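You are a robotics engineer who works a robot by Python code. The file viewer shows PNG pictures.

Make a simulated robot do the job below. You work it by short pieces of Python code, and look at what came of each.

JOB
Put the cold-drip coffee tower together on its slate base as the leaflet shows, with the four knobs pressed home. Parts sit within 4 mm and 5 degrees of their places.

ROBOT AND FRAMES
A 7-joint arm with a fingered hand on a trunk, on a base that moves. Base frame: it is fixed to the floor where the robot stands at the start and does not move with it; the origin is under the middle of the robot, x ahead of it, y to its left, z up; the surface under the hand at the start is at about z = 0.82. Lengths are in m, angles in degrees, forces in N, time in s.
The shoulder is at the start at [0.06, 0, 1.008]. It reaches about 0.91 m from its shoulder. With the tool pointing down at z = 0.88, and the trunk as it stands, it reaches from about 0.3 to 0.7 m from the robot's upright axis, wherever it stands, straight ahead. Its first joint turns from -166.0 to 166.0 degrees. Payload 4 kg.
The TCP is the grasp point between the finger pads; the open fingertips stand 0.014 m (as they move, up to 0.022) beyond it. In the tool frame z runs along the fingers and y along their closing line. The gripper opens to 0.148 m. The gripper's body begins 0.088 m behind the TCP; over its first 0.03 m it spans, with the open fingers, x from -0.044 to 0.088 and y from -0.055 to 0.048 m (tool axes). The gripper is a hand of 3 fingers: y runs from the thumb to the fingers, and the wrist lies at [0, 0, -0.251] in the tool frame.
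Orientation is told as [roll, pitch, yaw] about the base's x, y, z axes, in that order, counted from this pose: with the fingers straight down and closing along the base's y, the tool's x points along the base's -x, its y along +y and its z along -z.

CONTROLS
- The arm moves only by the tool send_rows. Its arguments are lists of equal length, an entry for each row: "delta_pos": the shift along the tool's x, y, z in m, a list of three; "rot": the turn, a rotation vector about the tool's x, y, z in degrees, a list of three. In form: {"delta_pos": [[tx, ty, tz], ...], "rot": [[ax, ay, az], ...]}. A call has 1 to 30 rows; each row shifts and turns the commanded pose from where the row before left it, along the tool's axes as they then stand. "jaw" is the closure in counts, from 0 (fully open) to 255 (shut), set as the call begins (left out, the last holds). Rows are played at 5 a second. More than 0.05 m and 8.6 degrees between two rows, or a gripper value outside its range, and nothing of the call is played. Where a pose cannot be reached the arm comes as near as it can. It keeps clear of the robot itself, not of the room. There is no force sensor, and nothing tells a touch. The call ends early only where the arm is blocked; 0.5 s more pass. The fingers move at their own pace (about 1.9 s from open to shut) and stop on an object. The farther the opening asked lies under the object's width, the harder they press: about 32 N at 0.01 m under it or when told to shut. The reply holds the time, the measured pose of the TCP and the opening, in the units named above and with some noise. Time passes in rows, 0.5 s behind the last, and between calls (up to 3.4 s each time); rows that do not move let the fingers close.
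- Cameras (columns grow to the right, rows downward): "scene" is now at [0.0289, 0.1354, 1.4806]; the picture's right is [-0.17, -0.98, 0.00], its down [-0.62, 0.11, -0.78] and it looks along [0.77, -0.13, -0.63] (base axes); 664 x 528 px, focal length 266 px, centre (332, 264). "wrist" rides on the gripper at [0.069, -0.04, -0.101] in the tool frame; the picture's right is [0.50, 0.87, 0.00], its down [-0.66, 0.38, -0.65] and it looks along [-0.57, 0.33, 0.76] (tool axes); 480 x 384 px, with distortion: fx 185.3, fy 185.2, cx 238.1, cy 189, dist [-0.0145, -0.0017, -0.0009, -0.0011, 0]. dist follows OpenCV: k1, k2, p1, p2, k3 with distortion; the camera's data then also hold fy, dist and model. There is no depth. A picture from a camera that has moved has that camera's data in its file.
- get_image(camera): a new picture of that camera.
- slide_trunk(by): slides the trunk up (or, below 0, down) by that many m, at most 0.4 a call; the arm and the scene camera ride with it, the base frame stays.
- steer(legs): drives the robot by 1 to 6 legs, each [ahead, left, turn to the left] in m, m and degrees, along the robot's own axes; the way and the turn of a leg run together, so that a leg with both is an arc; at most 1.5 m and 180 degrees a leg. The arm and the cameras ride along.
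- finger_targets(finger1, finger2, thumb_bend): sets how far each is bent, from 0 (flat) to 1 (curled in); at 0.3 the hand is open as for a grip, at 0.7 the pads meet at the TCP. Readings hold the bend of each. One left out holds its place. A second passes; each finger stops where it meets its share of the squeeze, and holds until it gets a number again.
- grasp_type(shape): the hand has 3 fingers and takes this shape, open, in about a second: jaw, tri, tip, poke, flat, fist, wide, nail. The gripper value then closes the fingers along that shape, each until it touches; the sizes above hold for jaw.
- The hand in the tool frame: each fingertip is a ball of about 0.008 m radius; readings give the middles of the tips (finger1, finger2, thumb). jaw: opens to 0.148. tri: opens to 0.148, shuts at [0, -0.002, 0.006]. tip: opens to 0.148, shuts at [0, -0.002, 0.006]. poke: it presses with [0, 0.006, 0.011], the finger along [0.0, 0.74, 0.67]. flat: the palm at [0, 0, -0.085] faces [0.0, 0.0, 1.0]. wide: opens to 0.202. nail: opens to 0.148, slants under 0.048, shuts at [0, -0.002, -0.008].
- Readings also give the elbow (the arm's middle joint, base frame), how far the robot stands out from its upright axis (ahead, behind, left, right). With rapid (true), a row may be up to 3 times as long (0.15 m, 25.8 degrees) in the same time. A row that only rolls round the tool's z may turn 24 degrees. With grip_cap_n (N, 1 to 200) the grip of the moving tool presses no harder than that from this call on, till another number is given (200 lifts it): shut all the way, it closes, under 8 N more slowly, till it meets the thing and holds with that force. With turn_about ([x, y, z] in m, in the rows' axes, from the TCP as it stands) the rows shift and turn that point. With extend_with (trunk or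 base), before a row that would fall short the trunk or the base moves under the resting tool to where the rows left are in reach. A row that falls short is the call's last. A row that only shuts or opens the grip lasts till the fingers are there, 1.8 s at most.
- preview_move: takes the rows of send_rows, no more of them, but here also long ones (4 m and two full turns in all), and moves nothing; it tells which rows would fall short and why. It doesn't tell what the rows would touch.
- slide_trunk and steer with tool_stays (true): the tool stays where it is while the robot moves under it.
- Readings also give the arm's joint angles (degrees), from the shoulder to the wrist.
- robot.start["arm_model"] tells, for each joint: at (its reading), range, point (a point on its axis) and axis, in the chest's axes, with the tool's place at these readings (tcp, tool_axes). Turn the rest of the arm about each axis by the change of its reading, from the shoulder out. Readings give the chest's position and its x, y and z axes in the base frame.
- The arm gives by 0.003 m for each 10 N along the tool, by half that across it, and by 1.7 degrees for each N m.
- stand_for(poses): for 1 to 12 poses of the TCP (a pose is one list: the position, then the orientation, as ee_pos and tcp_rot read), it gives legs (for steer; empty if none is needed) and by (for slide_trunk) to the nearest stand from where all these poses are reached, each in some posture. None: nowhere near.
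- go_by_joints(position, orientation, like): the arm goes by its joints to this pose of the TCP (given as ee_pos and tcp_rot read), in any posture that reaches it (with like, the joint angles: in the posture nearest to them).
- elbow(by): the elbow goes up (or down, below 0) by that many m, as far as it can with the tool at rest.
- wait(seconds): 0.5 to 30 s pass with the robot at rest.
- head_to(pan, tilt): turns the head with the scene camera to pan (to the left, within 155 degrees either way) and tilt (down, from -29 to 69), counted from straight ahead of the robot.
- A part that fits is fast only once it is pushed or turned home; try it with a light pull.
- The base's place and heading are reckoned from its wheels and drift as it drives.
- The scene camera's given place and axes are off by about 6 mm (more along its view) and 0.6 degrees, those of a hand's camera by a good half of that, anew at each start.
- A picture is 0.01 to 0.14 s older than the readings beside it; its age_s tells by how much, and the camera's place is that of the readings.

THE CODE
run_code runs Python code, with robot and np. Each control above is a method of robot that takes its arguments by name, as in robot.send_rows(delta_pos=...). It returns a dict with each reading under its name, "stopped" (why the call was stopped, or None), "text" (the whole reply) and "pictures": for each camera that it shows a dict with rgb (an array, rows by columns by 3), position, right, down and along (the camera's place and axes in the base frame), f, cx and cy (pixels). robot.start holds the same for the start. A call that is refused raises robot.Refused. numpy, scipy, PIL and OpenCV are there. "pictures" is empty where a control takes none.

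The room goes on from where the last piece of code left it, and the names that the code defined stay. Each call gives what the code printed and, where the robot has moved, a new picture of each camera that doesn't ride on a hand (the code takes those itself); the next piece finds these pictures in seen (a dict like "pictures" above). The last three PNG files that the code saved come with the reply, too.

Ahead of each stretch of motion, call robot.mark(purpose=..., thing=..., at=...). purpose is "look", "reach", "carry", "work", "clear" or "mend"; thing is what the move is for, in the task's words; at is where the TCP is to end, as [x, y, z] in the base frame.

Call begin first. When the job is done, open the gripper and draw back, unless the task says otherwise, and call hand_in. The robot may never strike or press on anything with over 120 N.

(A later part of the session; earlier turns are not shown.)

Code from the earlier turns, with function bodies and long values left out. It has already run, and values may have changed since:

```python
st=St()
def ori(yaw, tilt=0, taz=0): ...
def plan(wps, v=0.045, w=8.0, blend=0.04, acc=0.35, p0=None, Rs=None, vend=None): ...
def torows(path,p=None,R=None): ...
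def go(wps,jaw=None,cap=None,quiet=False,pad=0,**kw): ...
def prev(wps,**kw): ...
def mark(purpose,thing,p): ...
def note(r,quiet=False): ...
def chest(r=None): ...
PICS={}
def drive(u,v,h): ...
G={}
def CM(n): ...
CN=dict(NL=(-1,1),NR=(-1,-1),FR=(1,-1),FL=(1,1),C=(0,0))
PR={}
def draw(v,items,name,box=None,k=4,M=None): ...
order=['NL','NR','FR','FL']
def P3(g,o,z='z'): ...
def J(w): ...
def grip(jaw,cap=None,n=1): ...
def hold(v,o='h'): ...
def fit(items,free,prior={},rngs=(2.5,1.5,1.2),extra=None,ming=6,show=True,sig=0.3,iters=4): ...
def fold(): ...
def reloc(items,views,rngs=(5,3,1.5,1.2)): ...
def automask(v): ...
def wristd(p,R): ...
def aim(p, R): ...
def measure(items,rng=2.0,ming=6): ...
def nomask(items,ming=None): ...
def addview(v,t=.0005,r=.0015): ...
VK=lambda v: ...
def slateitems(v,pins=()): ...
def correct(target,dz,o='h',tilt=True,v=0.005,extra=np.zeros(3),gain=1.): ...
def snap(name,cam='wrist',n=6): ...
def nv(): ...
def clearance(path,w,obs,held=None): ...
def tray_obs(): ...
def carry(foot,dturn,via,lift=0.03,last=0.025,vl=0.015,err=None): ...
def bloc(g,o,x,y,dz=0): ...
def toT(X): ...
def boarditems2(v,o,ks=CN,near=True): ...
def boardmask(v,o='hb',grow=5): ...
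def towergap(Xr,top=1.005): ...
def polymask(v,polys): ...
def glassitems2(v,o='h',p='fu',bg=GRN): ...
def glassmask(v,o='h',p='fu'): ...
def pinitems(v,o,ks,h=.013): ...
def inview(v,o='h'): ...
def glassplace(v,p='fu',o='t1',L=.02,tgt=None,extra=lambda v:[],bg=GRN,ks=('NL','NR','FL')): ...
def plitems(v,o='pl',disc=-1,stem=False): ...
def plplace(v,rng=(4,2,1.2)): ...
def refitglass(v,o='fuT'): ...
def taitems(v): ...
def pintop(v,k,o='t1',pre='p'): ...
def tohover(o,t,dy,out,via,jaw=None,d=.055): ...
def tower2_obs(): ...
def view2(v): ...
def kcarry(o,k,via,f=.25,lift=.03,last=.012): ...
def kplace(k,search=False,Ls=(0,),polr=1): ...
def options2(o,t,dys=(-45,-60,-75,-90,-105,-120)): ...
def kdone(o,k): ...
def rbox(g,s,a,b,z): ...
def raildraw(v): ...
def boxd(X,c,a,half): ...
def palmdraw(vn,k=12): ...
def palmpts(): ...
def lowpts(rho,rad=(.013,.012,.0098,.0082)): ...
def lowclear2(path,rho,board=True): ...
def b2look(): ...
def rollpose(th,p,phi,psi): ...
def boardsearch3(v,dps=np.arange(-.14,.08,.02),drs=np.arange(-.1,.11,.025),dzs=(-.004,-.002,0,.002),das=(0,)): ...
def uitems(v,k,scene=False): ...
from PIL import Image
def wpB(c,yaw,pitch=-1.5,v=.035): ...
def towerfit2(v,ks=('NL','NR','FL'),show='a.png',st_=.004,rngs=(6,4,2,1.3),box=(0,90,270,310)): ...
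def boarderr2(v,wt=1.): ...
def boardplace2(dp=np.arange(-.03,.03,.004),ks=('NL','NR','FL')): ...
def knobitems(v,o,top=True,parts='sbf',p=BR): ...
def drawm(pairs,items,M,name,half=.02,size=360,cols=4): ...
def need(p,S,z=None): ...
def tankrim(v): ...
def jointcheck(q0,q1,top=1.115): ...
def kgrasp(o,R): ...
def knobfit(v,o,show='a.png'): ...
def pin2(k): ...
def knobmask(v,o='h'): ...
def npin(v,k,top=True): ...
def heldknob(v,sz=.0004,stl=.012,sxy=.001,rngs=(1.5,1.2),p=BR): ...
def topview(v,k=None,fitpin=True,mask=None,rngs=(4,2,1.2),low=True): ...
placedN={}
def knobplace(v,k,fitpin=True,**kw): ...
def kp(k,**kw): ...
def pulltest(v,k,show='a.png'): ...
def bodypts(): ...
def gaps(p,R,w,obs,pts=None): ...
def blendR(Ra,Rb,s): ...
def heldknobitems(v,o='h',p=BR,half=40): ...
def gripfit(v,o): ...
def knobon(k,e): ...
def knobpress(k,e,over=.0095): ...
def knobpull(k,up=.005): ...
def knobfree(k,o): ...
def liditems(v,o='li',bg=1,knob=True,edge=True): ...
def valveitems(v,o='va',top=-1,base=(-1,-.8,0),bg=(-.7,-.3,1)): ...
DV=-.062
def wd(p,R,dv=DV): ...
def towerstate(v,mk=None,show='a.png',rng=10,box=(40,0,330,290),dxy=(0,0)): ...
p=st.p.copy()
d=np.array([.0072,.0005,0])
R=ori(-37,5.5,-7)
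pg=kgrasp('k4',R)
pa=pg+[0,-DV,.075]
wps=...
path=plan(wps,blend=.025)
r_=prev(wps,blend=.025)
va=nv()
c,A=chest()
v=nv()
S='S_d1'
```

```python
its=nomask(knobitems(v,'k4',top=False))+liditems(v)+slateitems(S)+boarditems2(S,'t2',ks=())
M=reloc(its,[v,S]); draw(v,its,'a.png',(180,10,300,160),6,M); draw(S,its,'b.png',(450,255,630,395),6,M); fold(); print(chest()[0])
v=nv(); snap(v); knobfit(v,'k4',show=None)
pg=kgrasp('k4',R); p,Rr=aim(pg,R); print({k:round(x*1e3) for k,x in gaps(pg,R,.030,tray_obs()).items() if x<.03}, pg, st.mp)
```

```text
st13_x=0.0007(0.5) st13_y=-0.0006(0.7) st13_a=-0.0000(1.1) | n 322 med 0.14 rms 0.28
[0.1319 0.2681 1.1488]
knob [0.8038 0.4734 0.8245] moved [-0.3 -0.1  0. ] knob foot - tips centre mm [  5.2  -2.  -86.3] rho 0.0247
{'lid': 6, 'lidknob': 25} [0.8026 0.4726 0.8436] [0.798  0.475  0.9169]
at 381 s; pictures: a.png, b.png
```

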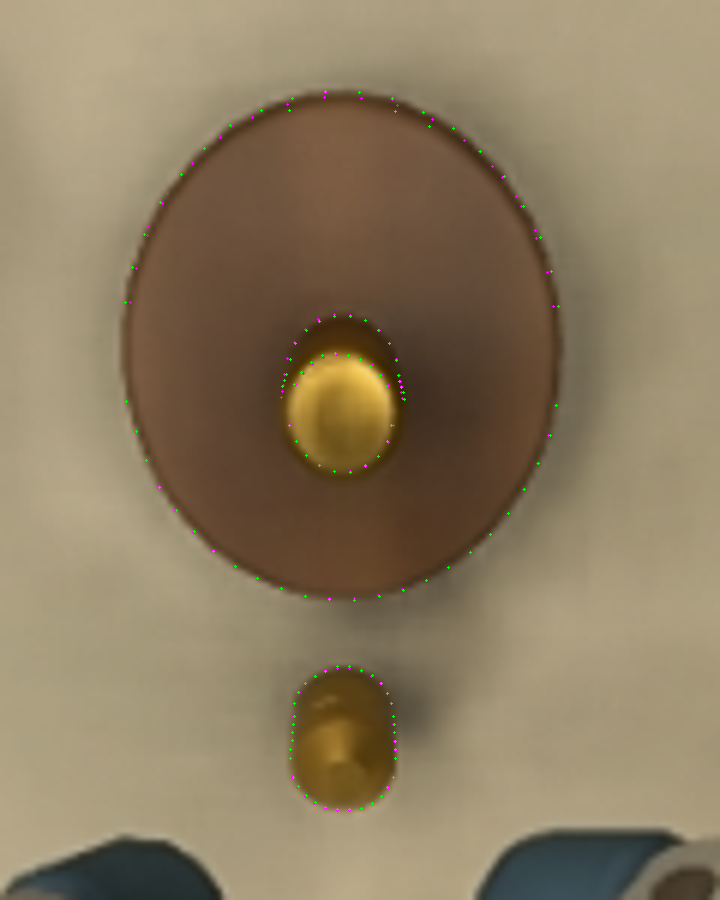

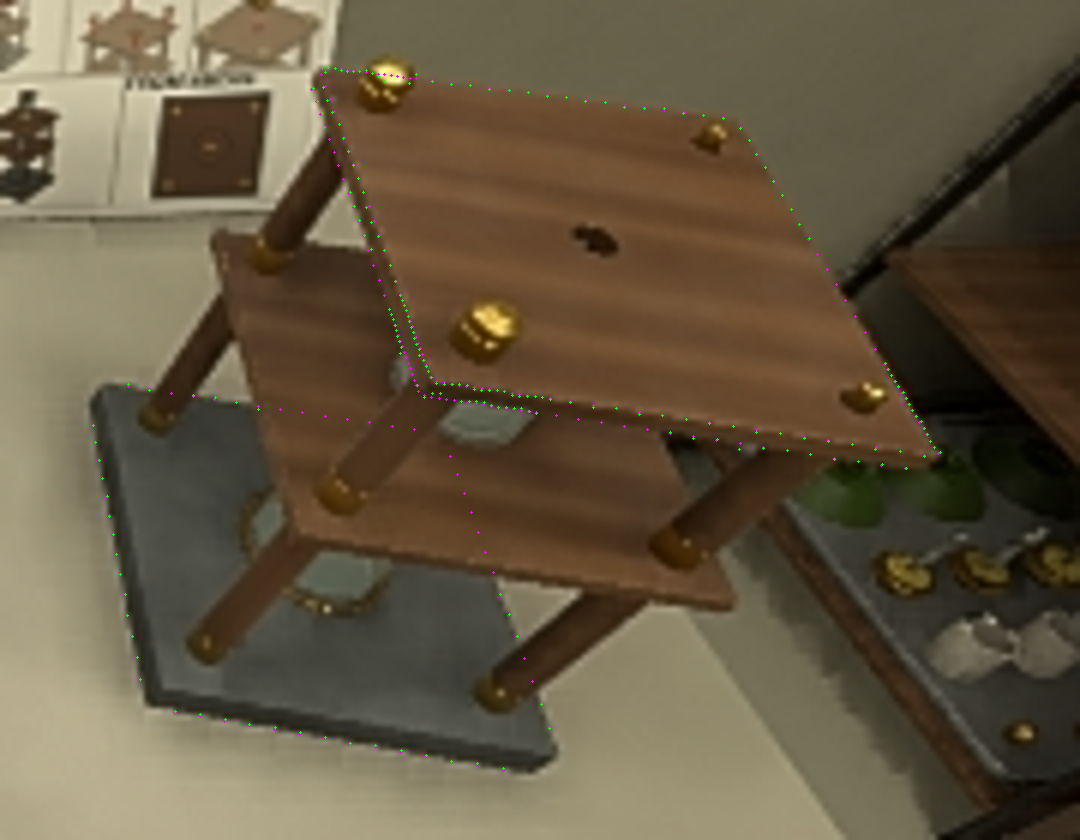

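```python
go([(p+[0,0,.03],Rr,.02),(p,Rr,.012)],acc=.5,jaw=J(.030),blend=.005)
v=nv(); snap(v); print(v); knobfit(v,'k4')
```

```text
t 383.1 tcp [0.8047 0.474  0.8464] err mm [-1.4  2.1  1. ] deg [0.59 0.64 0.36] w 0.0294 J [-24.5, 70.7, -12.7, 50.4, 12.0, 55.1, -39.0] chest z 1.1488  
W157
knob [0.8048 0.4731 0.8245] moved [ 1.  -0.3  0. ] knob foot - tips centre mm [ -0.1  -0.4 -15.5] rho 0.0229
at 383 s; pictures: scene, a.png
```

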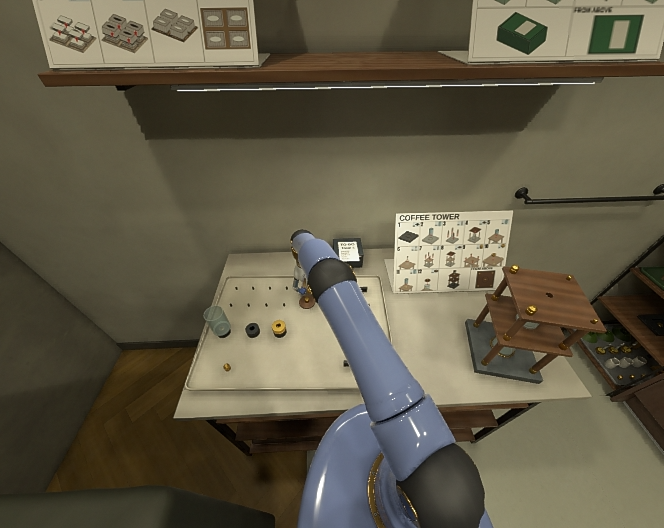

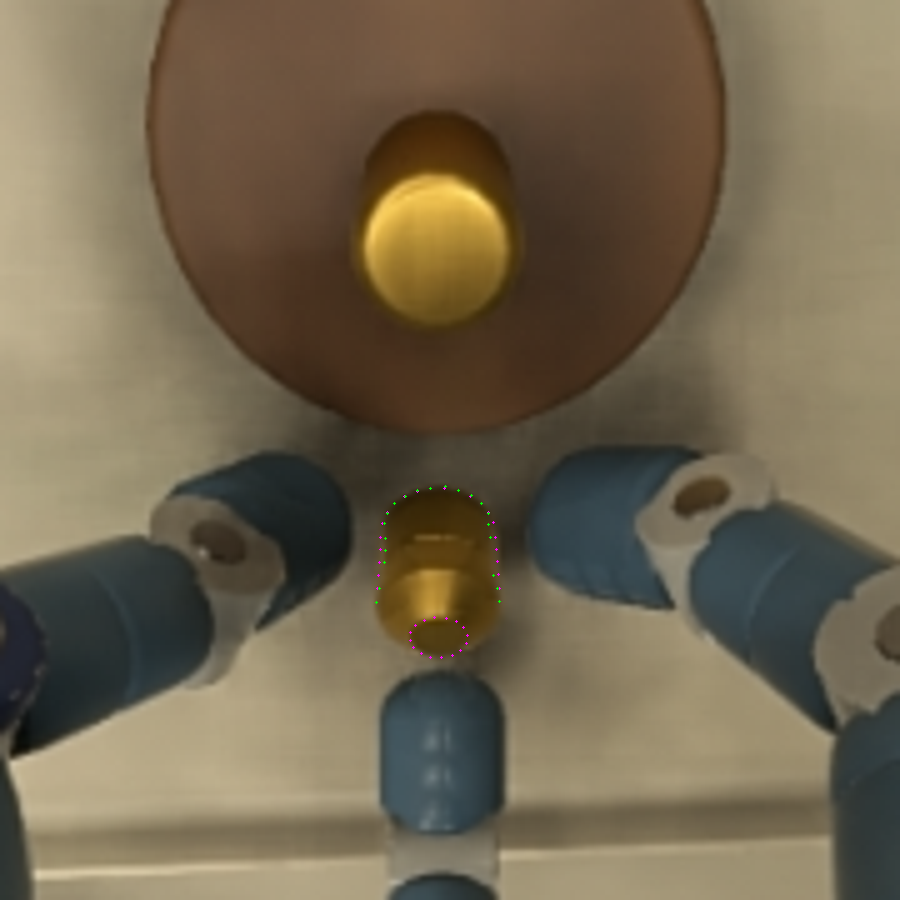

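```python
go([(st.p+[0,-.0003,-.0024],None,.003)],acc=1)
grip(255,cap=10,n=2)
v=nv(); snap(v); print(v); g0=gripfit(v,'k4'); G.update(g0); hold(v); st.hp0,st.ha0=st.hp.copy(),st.ha.copy()
k='FR'; foot=pin2(k)+[0,0,.029]
wps=carry(foot,-44,[([.74,.40,.97],.1),([.63,.14,1.16],.5),([.57,-.10,1.165],.9)],lift=.035,last=.014)
path=plan(wps,blend=.03)
def knobobs(): return [('n'+x,pin2(x),.023 if x in placedN else .009,.009 if x in placedN else .004) for x in order]
print(len(path),[round(towergap(np.c_[[p+R_@st.hp],[.009]],1.128)*1e3) for p,R_ in path]); print(clearance(path,.018,knobobs()+tray_obs(),held=(.022,.009)))
r_=prev(wps,blend=.03)
```

```text
t 383.6 tcp [0.8054 0.4735 0.8423] err mm [-0.7  1.9 -0.7] deg [0.59 0.64 0.36] w 0.0294 J [-24.5, 71.0, -12.6, 50.5, 12.0, 54.8, -39.0] chest z 1.1488  
t 385.0 tcp [0.8053 0.4735 0.8422] err mm [-0.8  1.8 -0.8] deg [0.41 0.4  0.36] w 0.0134 J [-24.4, 71.0, -12.6, 50.5, 12.0, 54.7, -39.0] chest z 1.1488  
  tips [[0.0119, 0.007, 0.006], [-0.0139, 0.008, 0.0047], [0.0004, -0.014, 0.0067]] centre [-0.0013  0.0006  0.0058] rho 0.0147 [0.67, 0.66, 0.66]
W158
h_x=0.8060(0.1) h_y=0.4722(0.1) | n 46 med 0.20 rms 0.24
h_x=0.8067(0.2) h_y=0.4721(0.2) h_z=0.8240(0.2) h_tx=-0.0113(6.1) h_ty=0.0038(9.5) | n 47 med 0.10 rms 0.20
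in hand: foot [-0.     -0.0007  0.018 ] axis [-0.0768  0.0494 -0.9958]
max wrist dist 0.650
25 [555, 555, 553, 538, 513, 487, 459, 424, 388, 352, 317, 281, 245, 210, 173, 131, 89, 51, 27, 27, 23, 17, 10, 2, -2]
{'nFR': 20, 'lid': 11, 'lidknob': 29}
25 rows: every row is in reach
fingertips at the last pose, as now bent (base frame): [[0.472, -0.406, 1.142], [0.468, -0.43, 1.145], [0.449, -0.413, 1.142]]
at 385 s; pictures: scene, a.png
```

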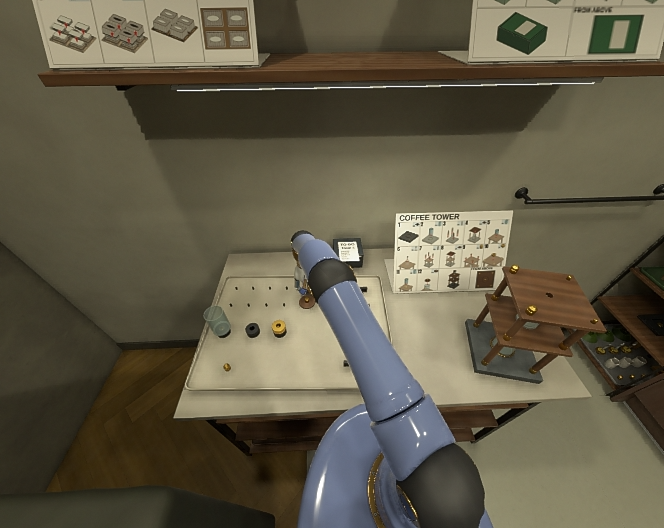

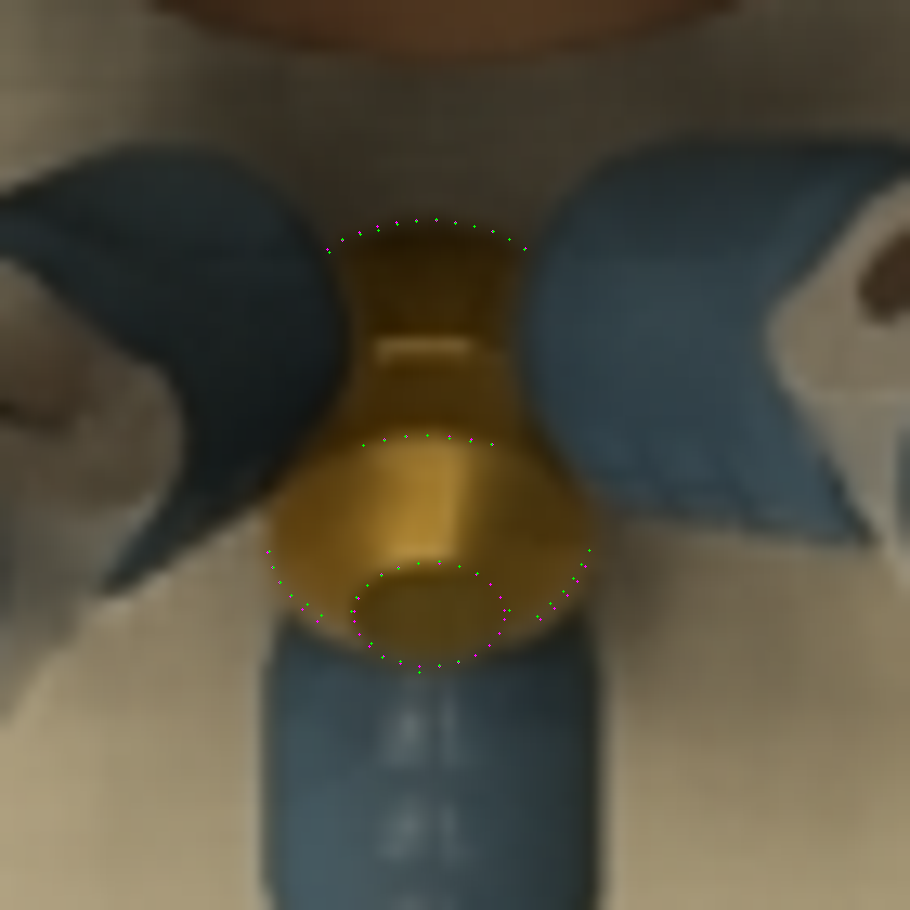

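```python
mark('carry','knob',pin2(k)+[0,0,.018])
go(wps,blend=.03)
e=kp(k,stl=.05,sxy=.0015,rngs=(2.5,1.5,1.2)); print(st.r['fingertips'])
```

```text
t 390.5 tcp [ 0.5793 -0.2106  1.1496] err mm [-1.   1.  -3.1] deg [ 0.48  0.22 -0.02] w 0.0129 J [40.8, 51.1, -32.0, 37.5, 25.6, 90.9, -68.9] chest z 1.1486  
h_x=0.5816(0.2) h_y=-0.2137(0.2) h_z=1.1322(0.3) h_tx=-0.0238(8.9) h_ty=-0.0364(8.0) | n 48 med 0.12 rms 0.25
in hand: foot [-0.001   0.0005  0.0178] axis [-0.0998  0.0177 -0.9948]
W159_tx=0.0004(0.1) W159_ty=0.0008(0.1) W159_tz=0.0016(0.1) | n 57 med 0.09 rms 0.20
pin - hole mm [ 0.8 -0.6  0. ]
pin foot - knob foot mm [ -1.1  -1.7 -28. ] tilt deg [-1.47 -2.14] moved 1.5
[[0.0108, 0.0071, 0.0059], [-0.0134, 0.0079, 0.0055], [0.0003, -0.0132, 0.0065]]
at 390 s; pictures: scene, a.png, b.png
```

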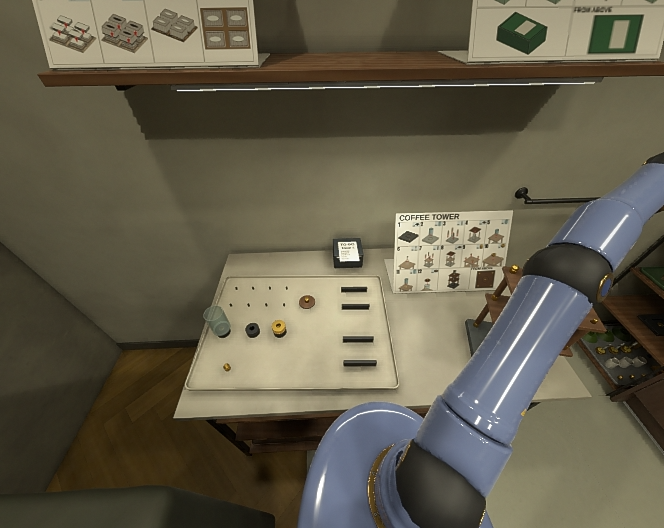

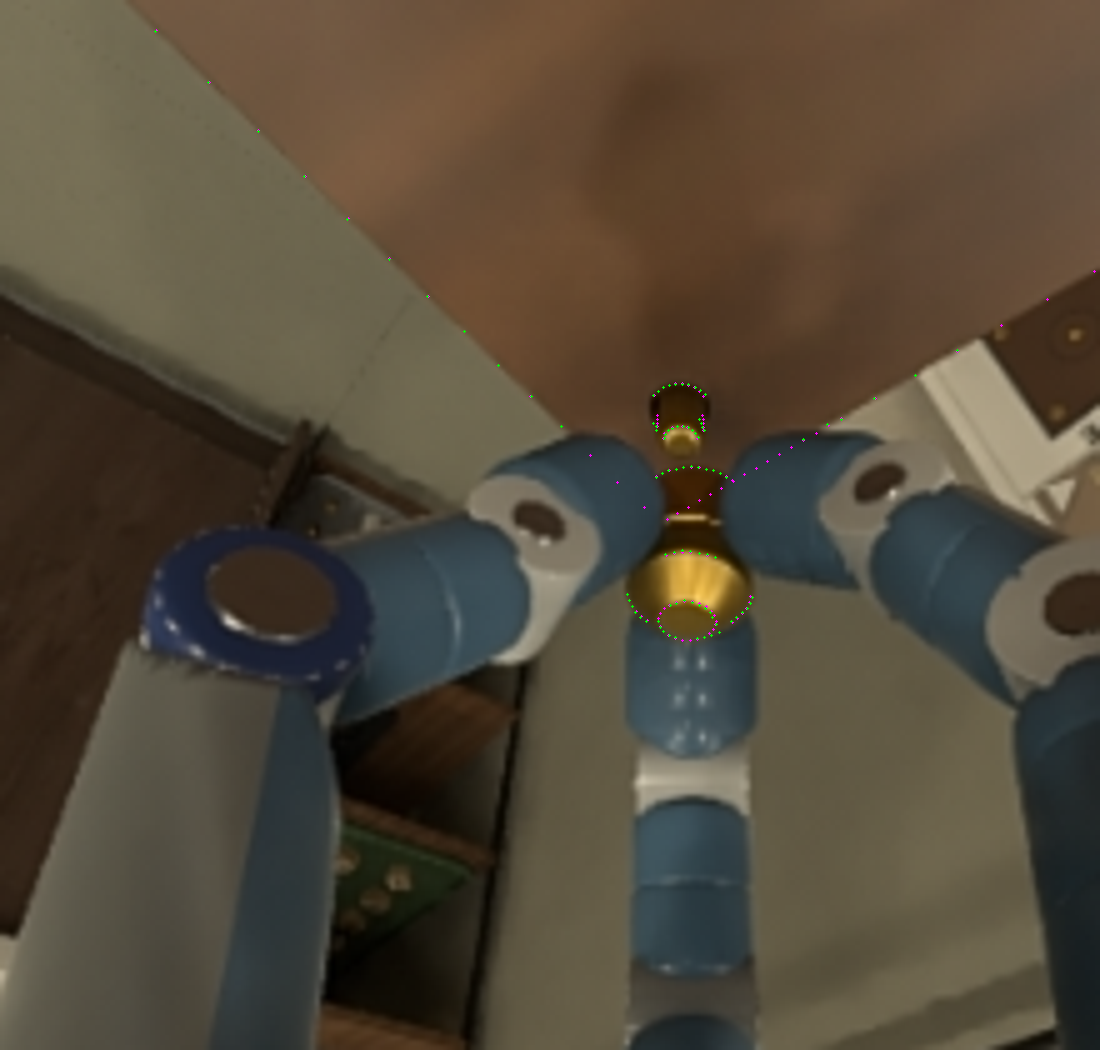

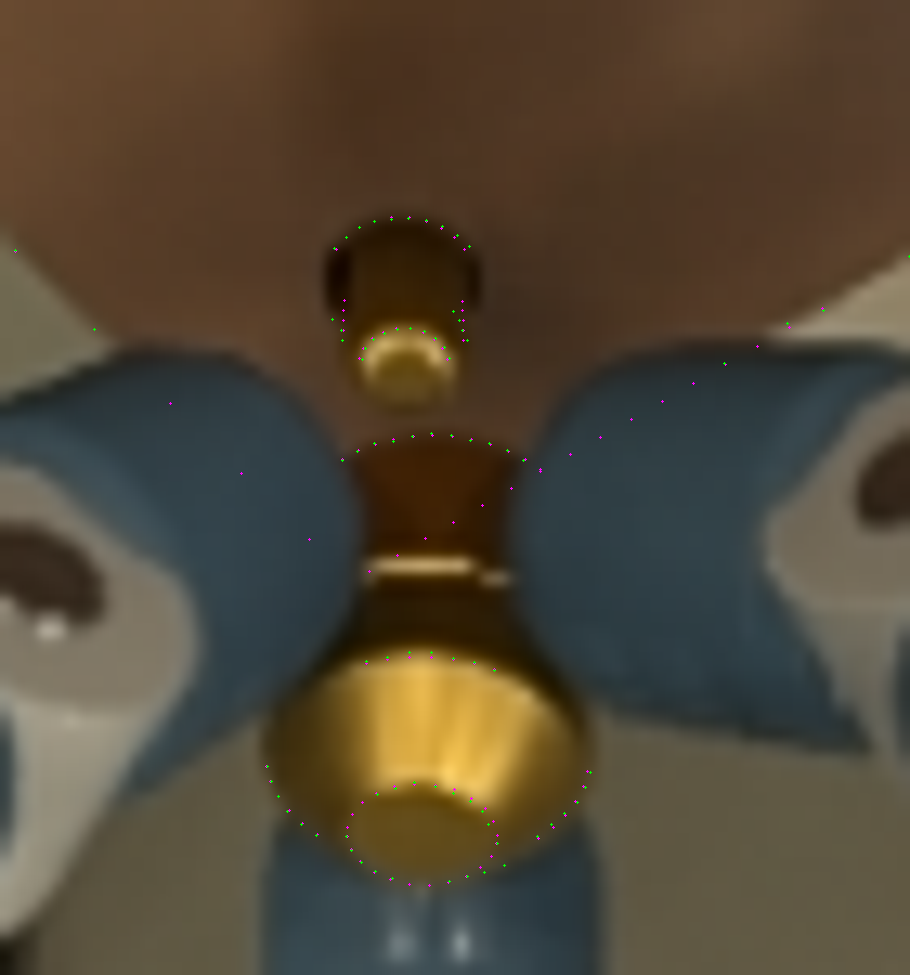

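```python
def unbias(k,v,b=.0005):
    d=(P3(G,'n'+k)-CM(v)[0])[:2]; d/=np.linalg.norm(d); G['n'+k+'_x']-=b*d[0]; G['n'+k+'_y']-=b*d[1]
unbias(k,'W159'); st.hp0,st.ha0=st.hp.copy(),st.ha.copy()
correct(P3(G,'nFR'),.0163,v=.006,gain=.8)
e=kp(k,fitpin=False,stl=.02,p=None); print(st.r['fingertips'])
```

```text
shift mm [ -1.2  -1.1 -16.3] turn deg 2.60
t 391.6 tcp [ 0.5798 -0.2123  1.1331] err mm [ 0.2 -0.2 -3.3] deg [0.35 0.2  0.11] w 0.0129 J [37.6, 49.5, -33.2, 44.6, 23.4, 85.0, -69.5] chest z 1.1486  
h_x=0.5810(0.2) h_y=-0.2148(0.2) h_z=1.1154(0.3) h_tx=0.0089(8.7) h_ty=-0.0008(7.9) | n 45 med 0.13 rms 0.20
in hand: foot [-0.0008  0.0003  0.0176] axis [-0.1048  0.0245 -0.9942]
W160_tx=-0.0003(0.1) W160_ty=0.0006(0.1) W160_tz=0.0015(0.1) | n 50 med 0.09 rms 0.27
pin foot - knob foot mm [ -0.1  -0.1 -11.1] tilt deg [0.39 0.03] moved 0.3
[[0.0108, 0.0071, 0.0059], [-0.0134, 0.0079, 0.0055], [0.0003, -0.0132, 0.0065]]
at 392 s; pictures: scene, a.png, b.png
```

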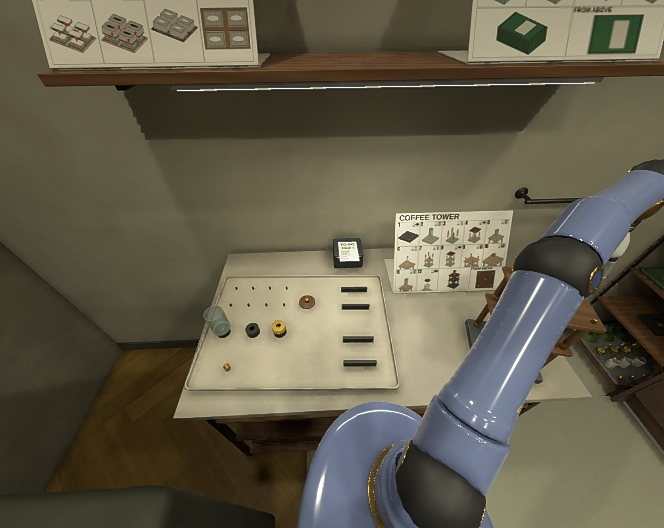

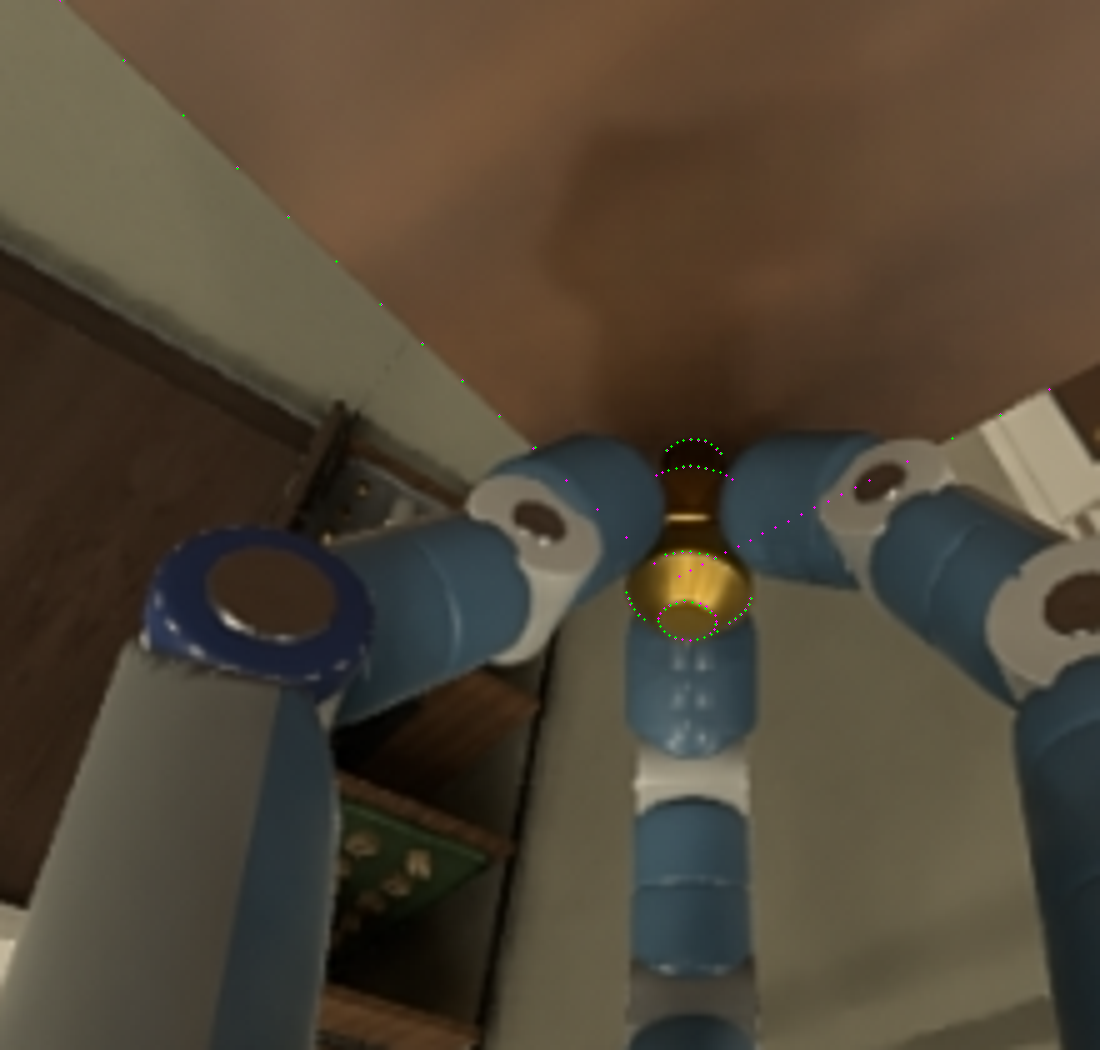

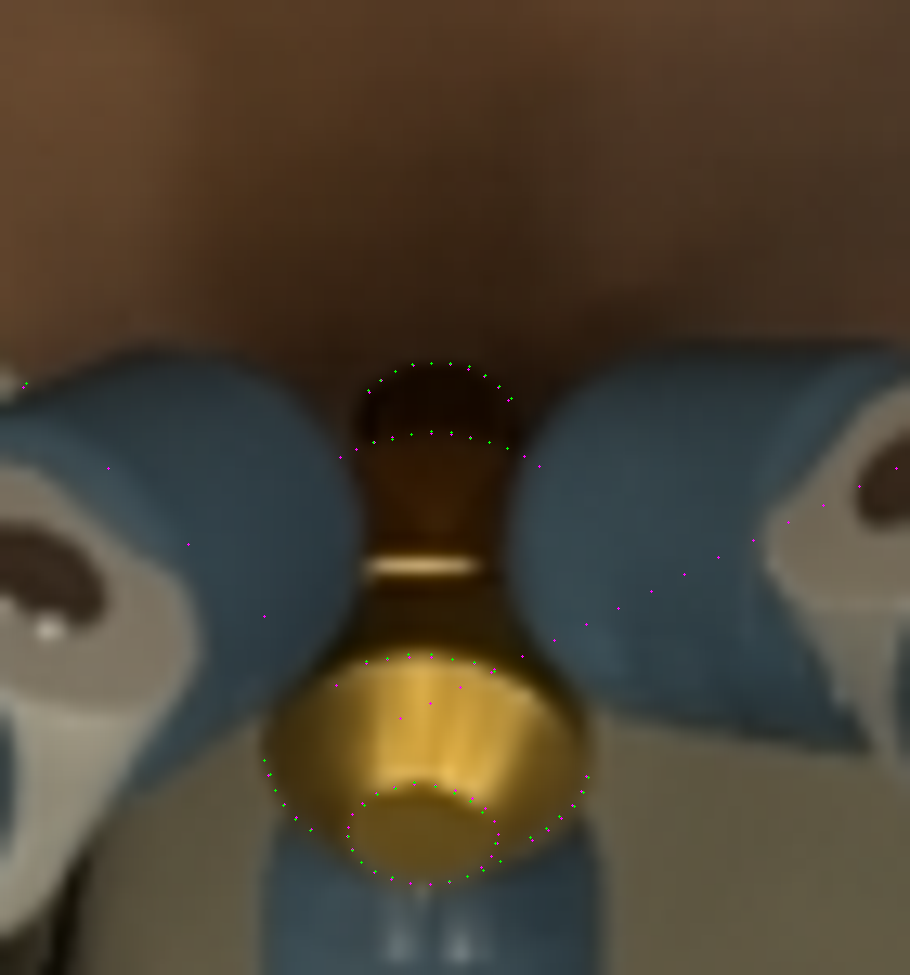

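```python
def gaptest(v,k):
    for key in VK(v): G.pop(key,None)
    st.hp,st.ha=st.hp0.copy(),st.ha0.copy(); it,M=heldknob(v,sz=.0007,rngs=(3,1.5,1.2),p=None); P=PICS[v]; m0=P['mask'].copy(); P['mask']=knobmask(v)
    it1=boarditems2(v,'t2',ks=('C',))+pinitems(v,'t2',[x for x in order if x not in placedN and x!=k]); addview(v,.004,.02)
    M+=fit(it1,VK(v),PR,rngs=(5,3,1.2),ming=3,show=VK(v)); P['mask']=m0; z0=G['h_z']; inview(v)
    print('knob above the board it sits on %.1f mm; above the rest height %.1f mm'%((G['h_z']-G['t2_z'])*1e3,(z0-G['t2_z'])*1e3)); draw(v,it+it1,'a.png',(60,20,400,280),3,M)
def knobpull(k,up=.005):
    go([(st.pfree+[0,0,0.],None,.004),(st.pfree+[0,0,up],None,.002)],acc=1,blend=.001,cap=6,jaw=255)
    v=nv(); snap(v); gaptest(v,k); return v
for vv,kk in(('W137','NL'),('W141','NL'),('W149','FL'),('W151','FL')):
    h0=(st.hp0,st.ha0); st.hp0,st.ha0={'NL':(np.array([0.,-.0011,.0193]),np.array([-.012,.006,-1.])),'FL':(np.array([.0003,-.0033,.0174]),np.array([-.105,.122,-.987]))}[kk]; gaptest(vv,kk); st.hp0,st.ha0=h0
print('-----')
e=knobon(k,e); von='W%d'%max(int(x[1:]) for x in PICS if x[0]=='W'); gaptest(von,k)
assert e[2]>-.0045
e=knobpress(k,e)
v=knobpull(k)
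```

```text
h_x=0.4848(0.2) h_y=-0.0562(0.2) h_z=1.1084(0.4) h_tx=0.0024(7.1) h_ty=-0.0018(7.5) | n 45 med 0.14 rms 0.27
in hand: foot [-0.0001 -0.0014  0.0196] axis [-0.0092  0.006  -0.9999]
W137_tx=-0.0013(0.1) W137_ty=0.0014(0.1) W137_tz=0.0008(0.5) W137_rx=0.0035(1.8) W137_ry=0.0033(2.3) W137_rz=0.0058(1.2) | n 83 med 0.10 rms 0.20
knob above the board it sits on 3.4 mm; above the rest height 2.6 mm
h_x=0.4841(0.2) h_y=-0.0551(0.2) h_z=1.1088(0.4) h_tx=0.0034(6.8) h_ty=-0.0057(6.9) | n 49 med 0.13 rms 0.26
in hand: foot [ 0.0004 -0.0011  0.0199] axis [-0.0176  0.013  -0.9998]
W141_tx=-0.0009(0.2) W141_ty=0.0011(0.2) W141_tz=-0.0014(0.5) W141_rx=-0.0070(1.8) W141_ry=-0.0011(2.5) W141_rz=0.0049(1.3) | n 73 med 0.11 rms 0.25
knob above the board it sits on 1.6 mm; above the rest height 3.0 mm
h_x=0.6132(0.3) h_y=-0.0872(0.3) h_z=1.1080(0.3) h_tx=-0.0179(8.0) h_ty=0.0069(6.7) | n 44 med 0.09 rms 0.20
in hand: foot [ 0.0002 -0.0033  0.0172] axis [-0.1031  0.115  -0.988 ]
W149_tx=-0.0001(0.2) W149_ty=0.0020(0.2) W149_tz=0.0012(0.4) W149_rx=0.0023(1.9) W149_ry=0.0007(5.0) W149_rz=0.0051(2.4) | n 52 med 0.18 rms 0.29
knob above the board it sits on 3.4 mm; above the rest height 2.2 mm
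h_x=0.6132(0.2) h_y=-0.0860(0.2) h_z=1.1086(0.3) h_tx=-0.0156(6.9) h_ty=0.0116(6.5) | n 51 med 0.08 rms 0.17
in hand: foot [ 0.0004 -0.0035  0.0174] axis [-0.0987  0.1187 -0.988 ]
W151_tx=0.0004(0.2) W151_ty=0.0010(0.2) W151_tz=-0.0019(0.4) W151_rx=0.0063(1.9) W151_ry=0.0177(4.9) W151_rz=0.0006(2.7) | n 49 med 0.17 rms 0.30
knob above the board it sits on 1.0 mm; above the rest height 2.8 mm
-----
t 392.5 tcp [ 0.5778 -0.2141  1.1256] err mm [-1.8 -2.  -2.4] deg [0.35 0.2  0.11] w 0.0127 J [37.2, 49.3, -33.1, 46.5, 23.3, 83.5, -69.9] chest z 1.1486  
h_x=0.5792(0.3) h_y=-0.2161(0.4) h_z=1.1080(0.4) h_tx=0.0056(9.5) h_ty=0.0009(9.0) | n 39 med 0.12 rms 0.25
in hand: foot [-0.0005  0.0002  0.0173] axis [-0.1027  0.0221 -0.9945]
W161_tx=0.0008(0.1) W161_ty=0.0021(0.1) W161_tz=0.0010(0.1) | n 43 med 0.08 rms 0.28
pin foot - knob foot mm [ 0.6 -0.3 -3.2] tilt deg [0.22 0.09] moved 0.8
h_x=0.5793(0.3) h_y=-0.2162(0.3) h_z=1.1080(0.4) h_tx=0.0041(8.0) h_ty=0.0015(7.7) | n 39 med 0.12 rms 0.24
in hand: foot [-0.0006  0.0003  0.0174] axis [-0.102   0.0207 -0.9946]
W161_tx=0.0008(0.1) W161_ty=0.0021(0.1) W161_tz=0.0010(0.2) W161_rx=0.0007(2.2) W161_ry=-0.0044(2.1) W161_rz=0.0020(2.0) | n 41 med 0.08 rms 0.22
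knob above the board it sits on 3.2 mm; above the rest height 2.2 mm
t 394.2 tcp [ 0.5786 -0.2118  1.12  ] err mm [-1.1  0.8  4.7] deg [ 0.19 -0.03  0.13] w 0.0147 J [36.9, 49.1, -32.9, 48.2, 23.2, 81.9, -70.2] chest z 1.1496  
give mm 7.6
h_x=0.5814(0.4) h_y=-0.2151(0.4) h_z=1.1009(0.6) h_tx=0.0097(15.7) h_ty=-0.0101(12.6) | n 25 med 0.31 rms 0.58
in hand: foot [-0.0012  0.0013  0.019 ] axis [-0.1181  0.0278 -0.9926]
W162_tx=-0.0005(0.1) W162_ty=0.0013(0.1) W162_tz=0.0013(0.1) | n 41 med 0.07 rms 0.27
pin foot - knob foot mm [-0.3 -0.5  3.7] tilt deg [ 0.5  -0.55] moved 1.4
t 395.7 tcp [ 0.5787 -0.2125  1.1255] err mm [-0.9 -0.4 -4.3] deg [0.35 0.2  0.11] w 0.0132 J [37.3, 49.2, -32.8, 46.5, 23.1, 83.4, -69.8] chest z 1.148  
h_x=0.5791(0.2) h_y=-0.2167(0.3) h_z=1.1086(0.3) h_tx=0.0133(7.5) h_ty=-0.0033(6.7) | n 46 med 0.13 rms 0.21
in hand: foot [-0.0013  0.0001  0.0169] axis [-0.1077  0.029  -0.9938]
W163_tx=0.0011(0.1) W163_ty=0.0017(0.1) W163_tz=-0.0018(0.2) W163_rx=0.0212(2.3) W163_ry=-0.0119(2.1) W163_rz=0.0078(2.0) | n 36 med 0.04 rms 0.08
knob above the board it sits on 0.9 mm; above the rest height 2.8 mm
at 396 s; pictures: scene, b.png, a.png
```

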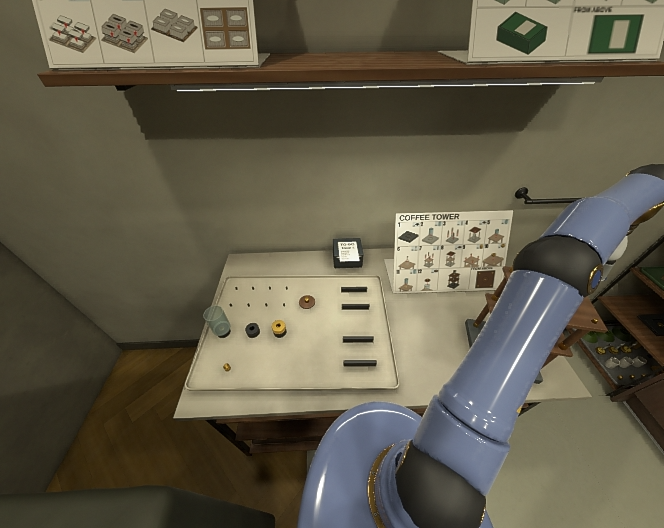

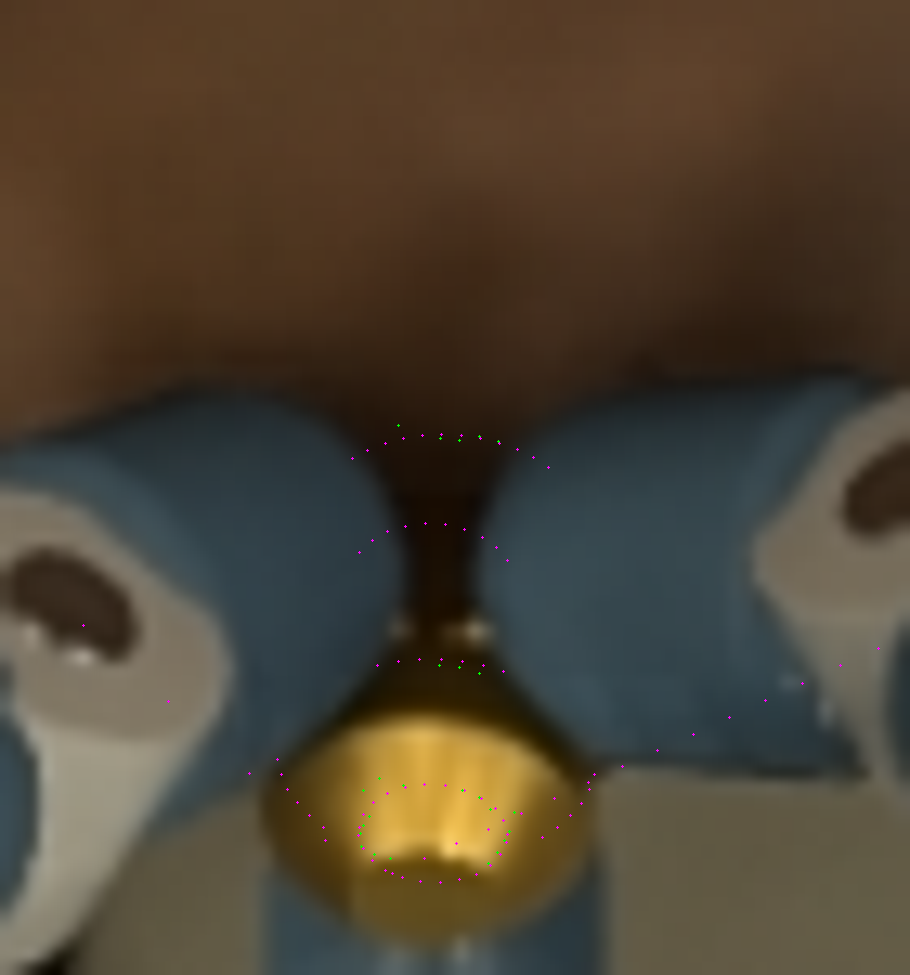

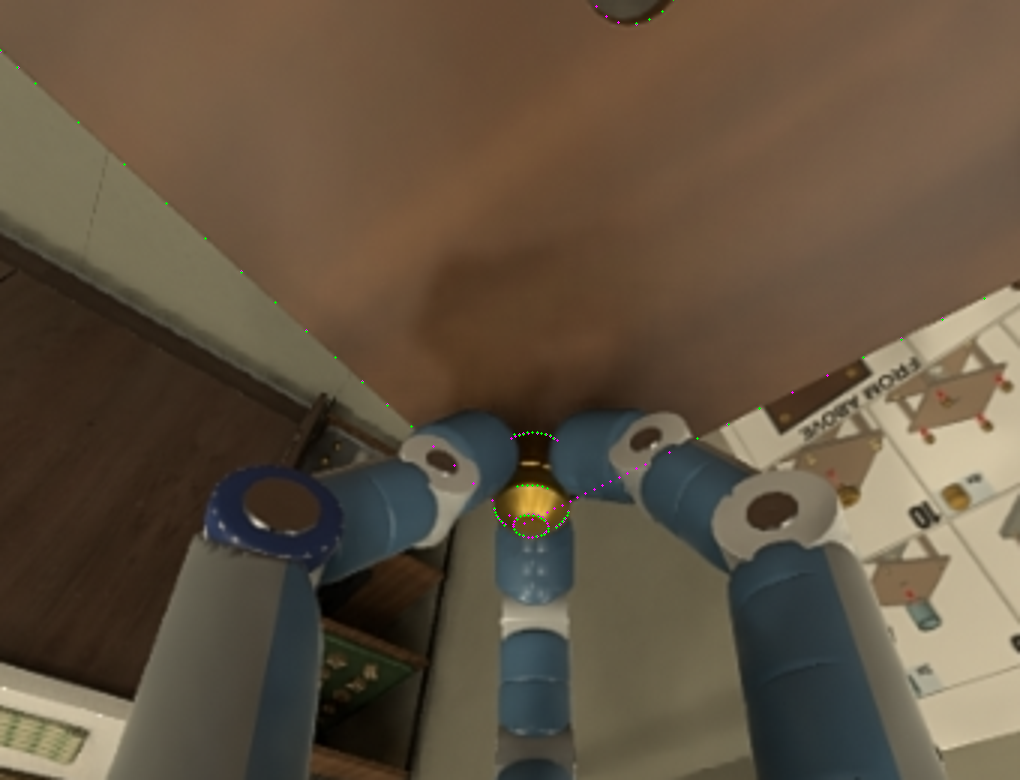

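```python
def knobfree(k,o):
    go([(st.pfree+[0,0,.0015],None,.002)],acc=1); placedN[k]=o
    mark('clear','knob',st.p+[0,0,.04]); p=st.p.copy()
    path=[(p,st.R),(p+[0,0,.001],st.R),(p+[0,0,.003],st.R),(p+[0,0,.005],st.R)]; dp,dr=torows(path)
    r=robot.send_rows(delta_pos=dp,rot=dr,jaw=J(.031)); st.p=path[-1][0].copy(); note(r); print(r['fingertips'])
knobfree('FR','k4')
v=nv(); snap(v); addview(v); G.update({v+'_tx':0.,v+'_ty':.0015,v+'_tz':.001}); towerstate(v,rng=4,box=(60,0,400,280))
```

```text
t 396.6 tcp [ 0.5791 -0.2121  1.1226] err mm [-0.4  0.  -3.7] deg [0.35 0.2  0.11] w 0.0132 J [37.1, 49.1, -32.8, 47.2, 23.0, 82.8, -69.8] chest z 1.1481  
t 398.7 tcp [ 0.5795 -0.2118  1.1268] err mm [-0.1  0.3 -4.5] deg [0.35 0.2  0.11] w 0.031 J [37.1, 48.8, -32.8, 46.9, 22.9, 83.4, -69.7] chest z 1.1481  
[[0.0199, 0.0114, 0.0062], [-0.0202, 0.011, 0.0065], [0.0, -0.0224, 0.006]]
Traceback (most recent call last):
  File "code233", line 7, in <module>
    v=nv(); snap(v); addview(v); G.update({v+'_tx':0.,v+'_ty':.0015,v+'_tz':.001}); towerstate(v,rng=4,box=(60,0,400,280))
                                                                                    ~~~~~~~~~~^^^^^^^^^^^^^^^^^^^^^^^^^^^^
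  File "code224", line 7, in towerstate
    P['mask']=mk|boardmask(v,'tt',7); low=boarditems2(v,'tu',ks=()); M+=fit(low,['tu_x','tu_y'],{},rngs=(4,2,1.2),ming=4,show=False)
                                                                        ~~~^^^^^^^^^^^^^^^^^^^^^^^^^^^^^^^^^^^^^^^^^^^^^^^^^^^^^^^^^
  File "code20", line 22, in fit
    r=np.concatenate(rs);Jm=np.concatenate(Js); w=1/(1+(r/1.5)**2) if itn>0 else 1/np.sqrt(1+r*r/4)
ValueError: need at least one array to concatenate
at 399 s; pictures: scene
```

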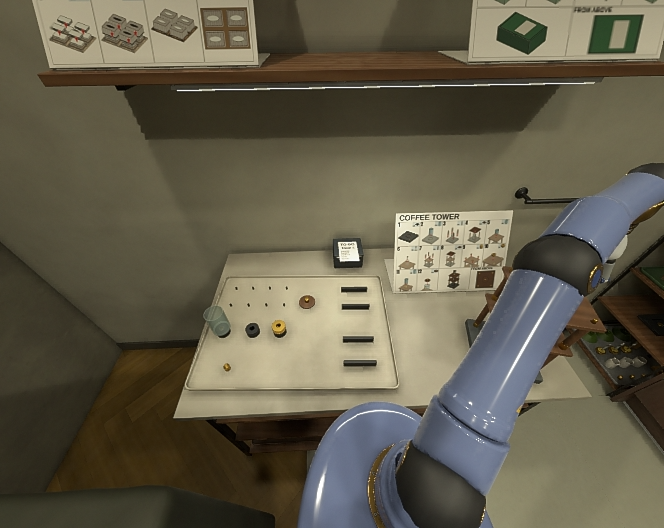

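```python
automask(v); print('top board shift mm',np.round((P3(G,'tt')-P3(G,'t2'))*1e3,1),'yaw %.2f'%np.degrees(G['tt_a'])); draw(v,boarditems2(v,'tt',ks=('C',)),'a.png',(60,0,400,280),3)
GH=.0128; R=ori(23); pg=kgrasp('k1',R); ph=pg+[0,0,.035]
wps=[(st.p+[0,0,.032],None,.015),(np.array([.55,-.05,1.175]),blendR(st.R,R,.15)),(np.array([.53,.15,1.15]),blendR(st.R,R,.4)),(np.array([.517,.64,.95]),R),(ph,R,.02)]
path=plan(wps,blend=.025); print(len(path),max(wristd(p,R_) for p,R_ in path)); r_=prev(wps,blend=.025)
print({n:round(min(gaps(p,R_,.034,knobobs()+tray_obs())[n] for p,R_ in path)*1e3) for n in('nNL','nFL','nFR','nNR','tank','valve')})
```

```text
top board shift mm [ 0.3 -0.3  0. ] yaw -13.87
30 0.6424554512787984
30 rows: every row is in reach
fingertips at the last pose, as now bent (base frame): [[0.717, 0.487, 0.874], [0.757, 0.487, 0.874], [0.738, 0.453, 0.874]]
{'nNL': 41, 'nFL': 39, 'nFR': 4, 'nNR': 84, 'tank': 50, 'valve': 110}
at 399 s; pictures: scene, a.png
```

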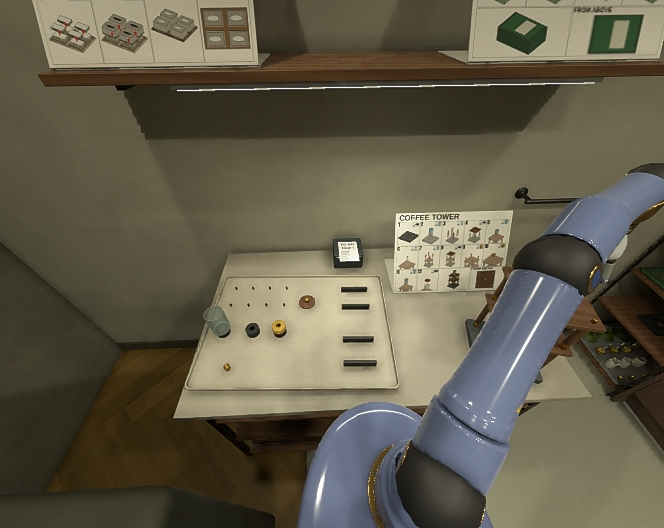

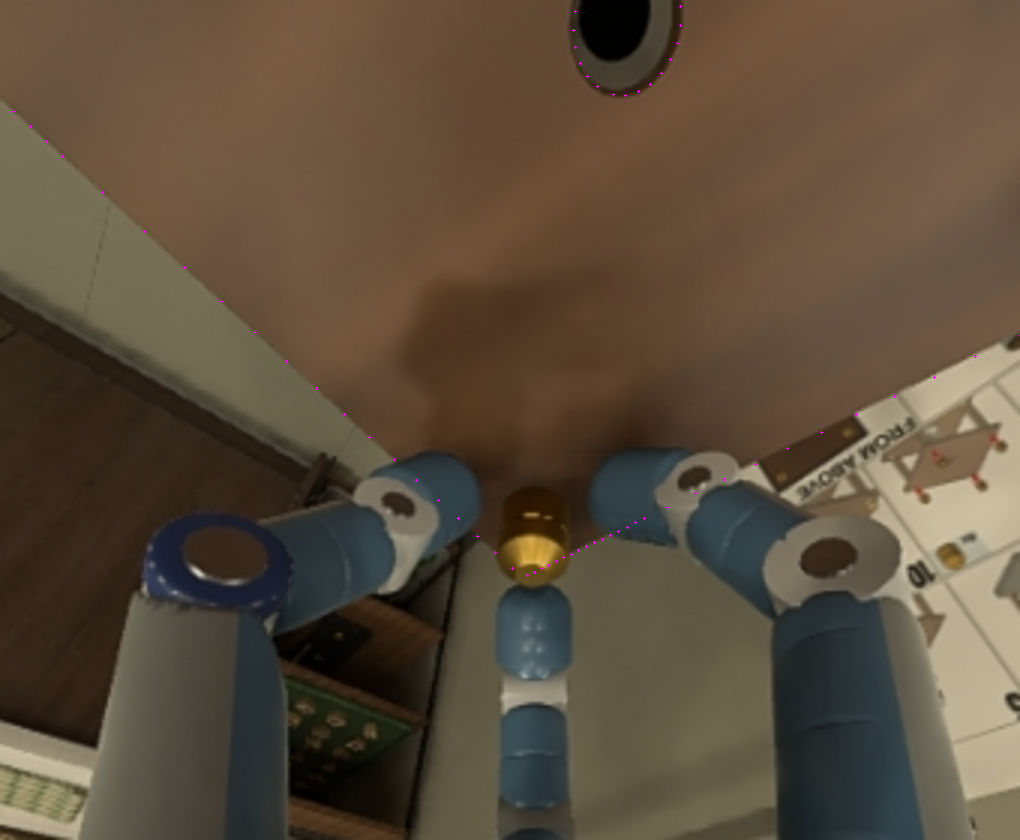

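```python
wps[0]=(st.p+[0,0,.038],None,.016)
mark('reach','knob',pg)
go(wps,blend=.02,cap=10)
v=nv(); snap(v); print(v); knobfit(v,'k1')
```

```text
t 405.1 tcp [0.5119 0.718  0.881 ] err mm [-4.9  1.6  2.7] deg [0.29 0.34 0.11] w 0.031 J [-50.1, 52.9, 6.7, 80.0, -6.7, 47.5, -54.5] chest z 1.1484  
W165
knob [0.5166 0.7172 0.8245] moved [ 0.3 -0.2  0. ] knob foot - tips centre mm [  4.8  -0.9 -50.1] rho 0.0228
at 405 s; pictures: scene, a.png
```

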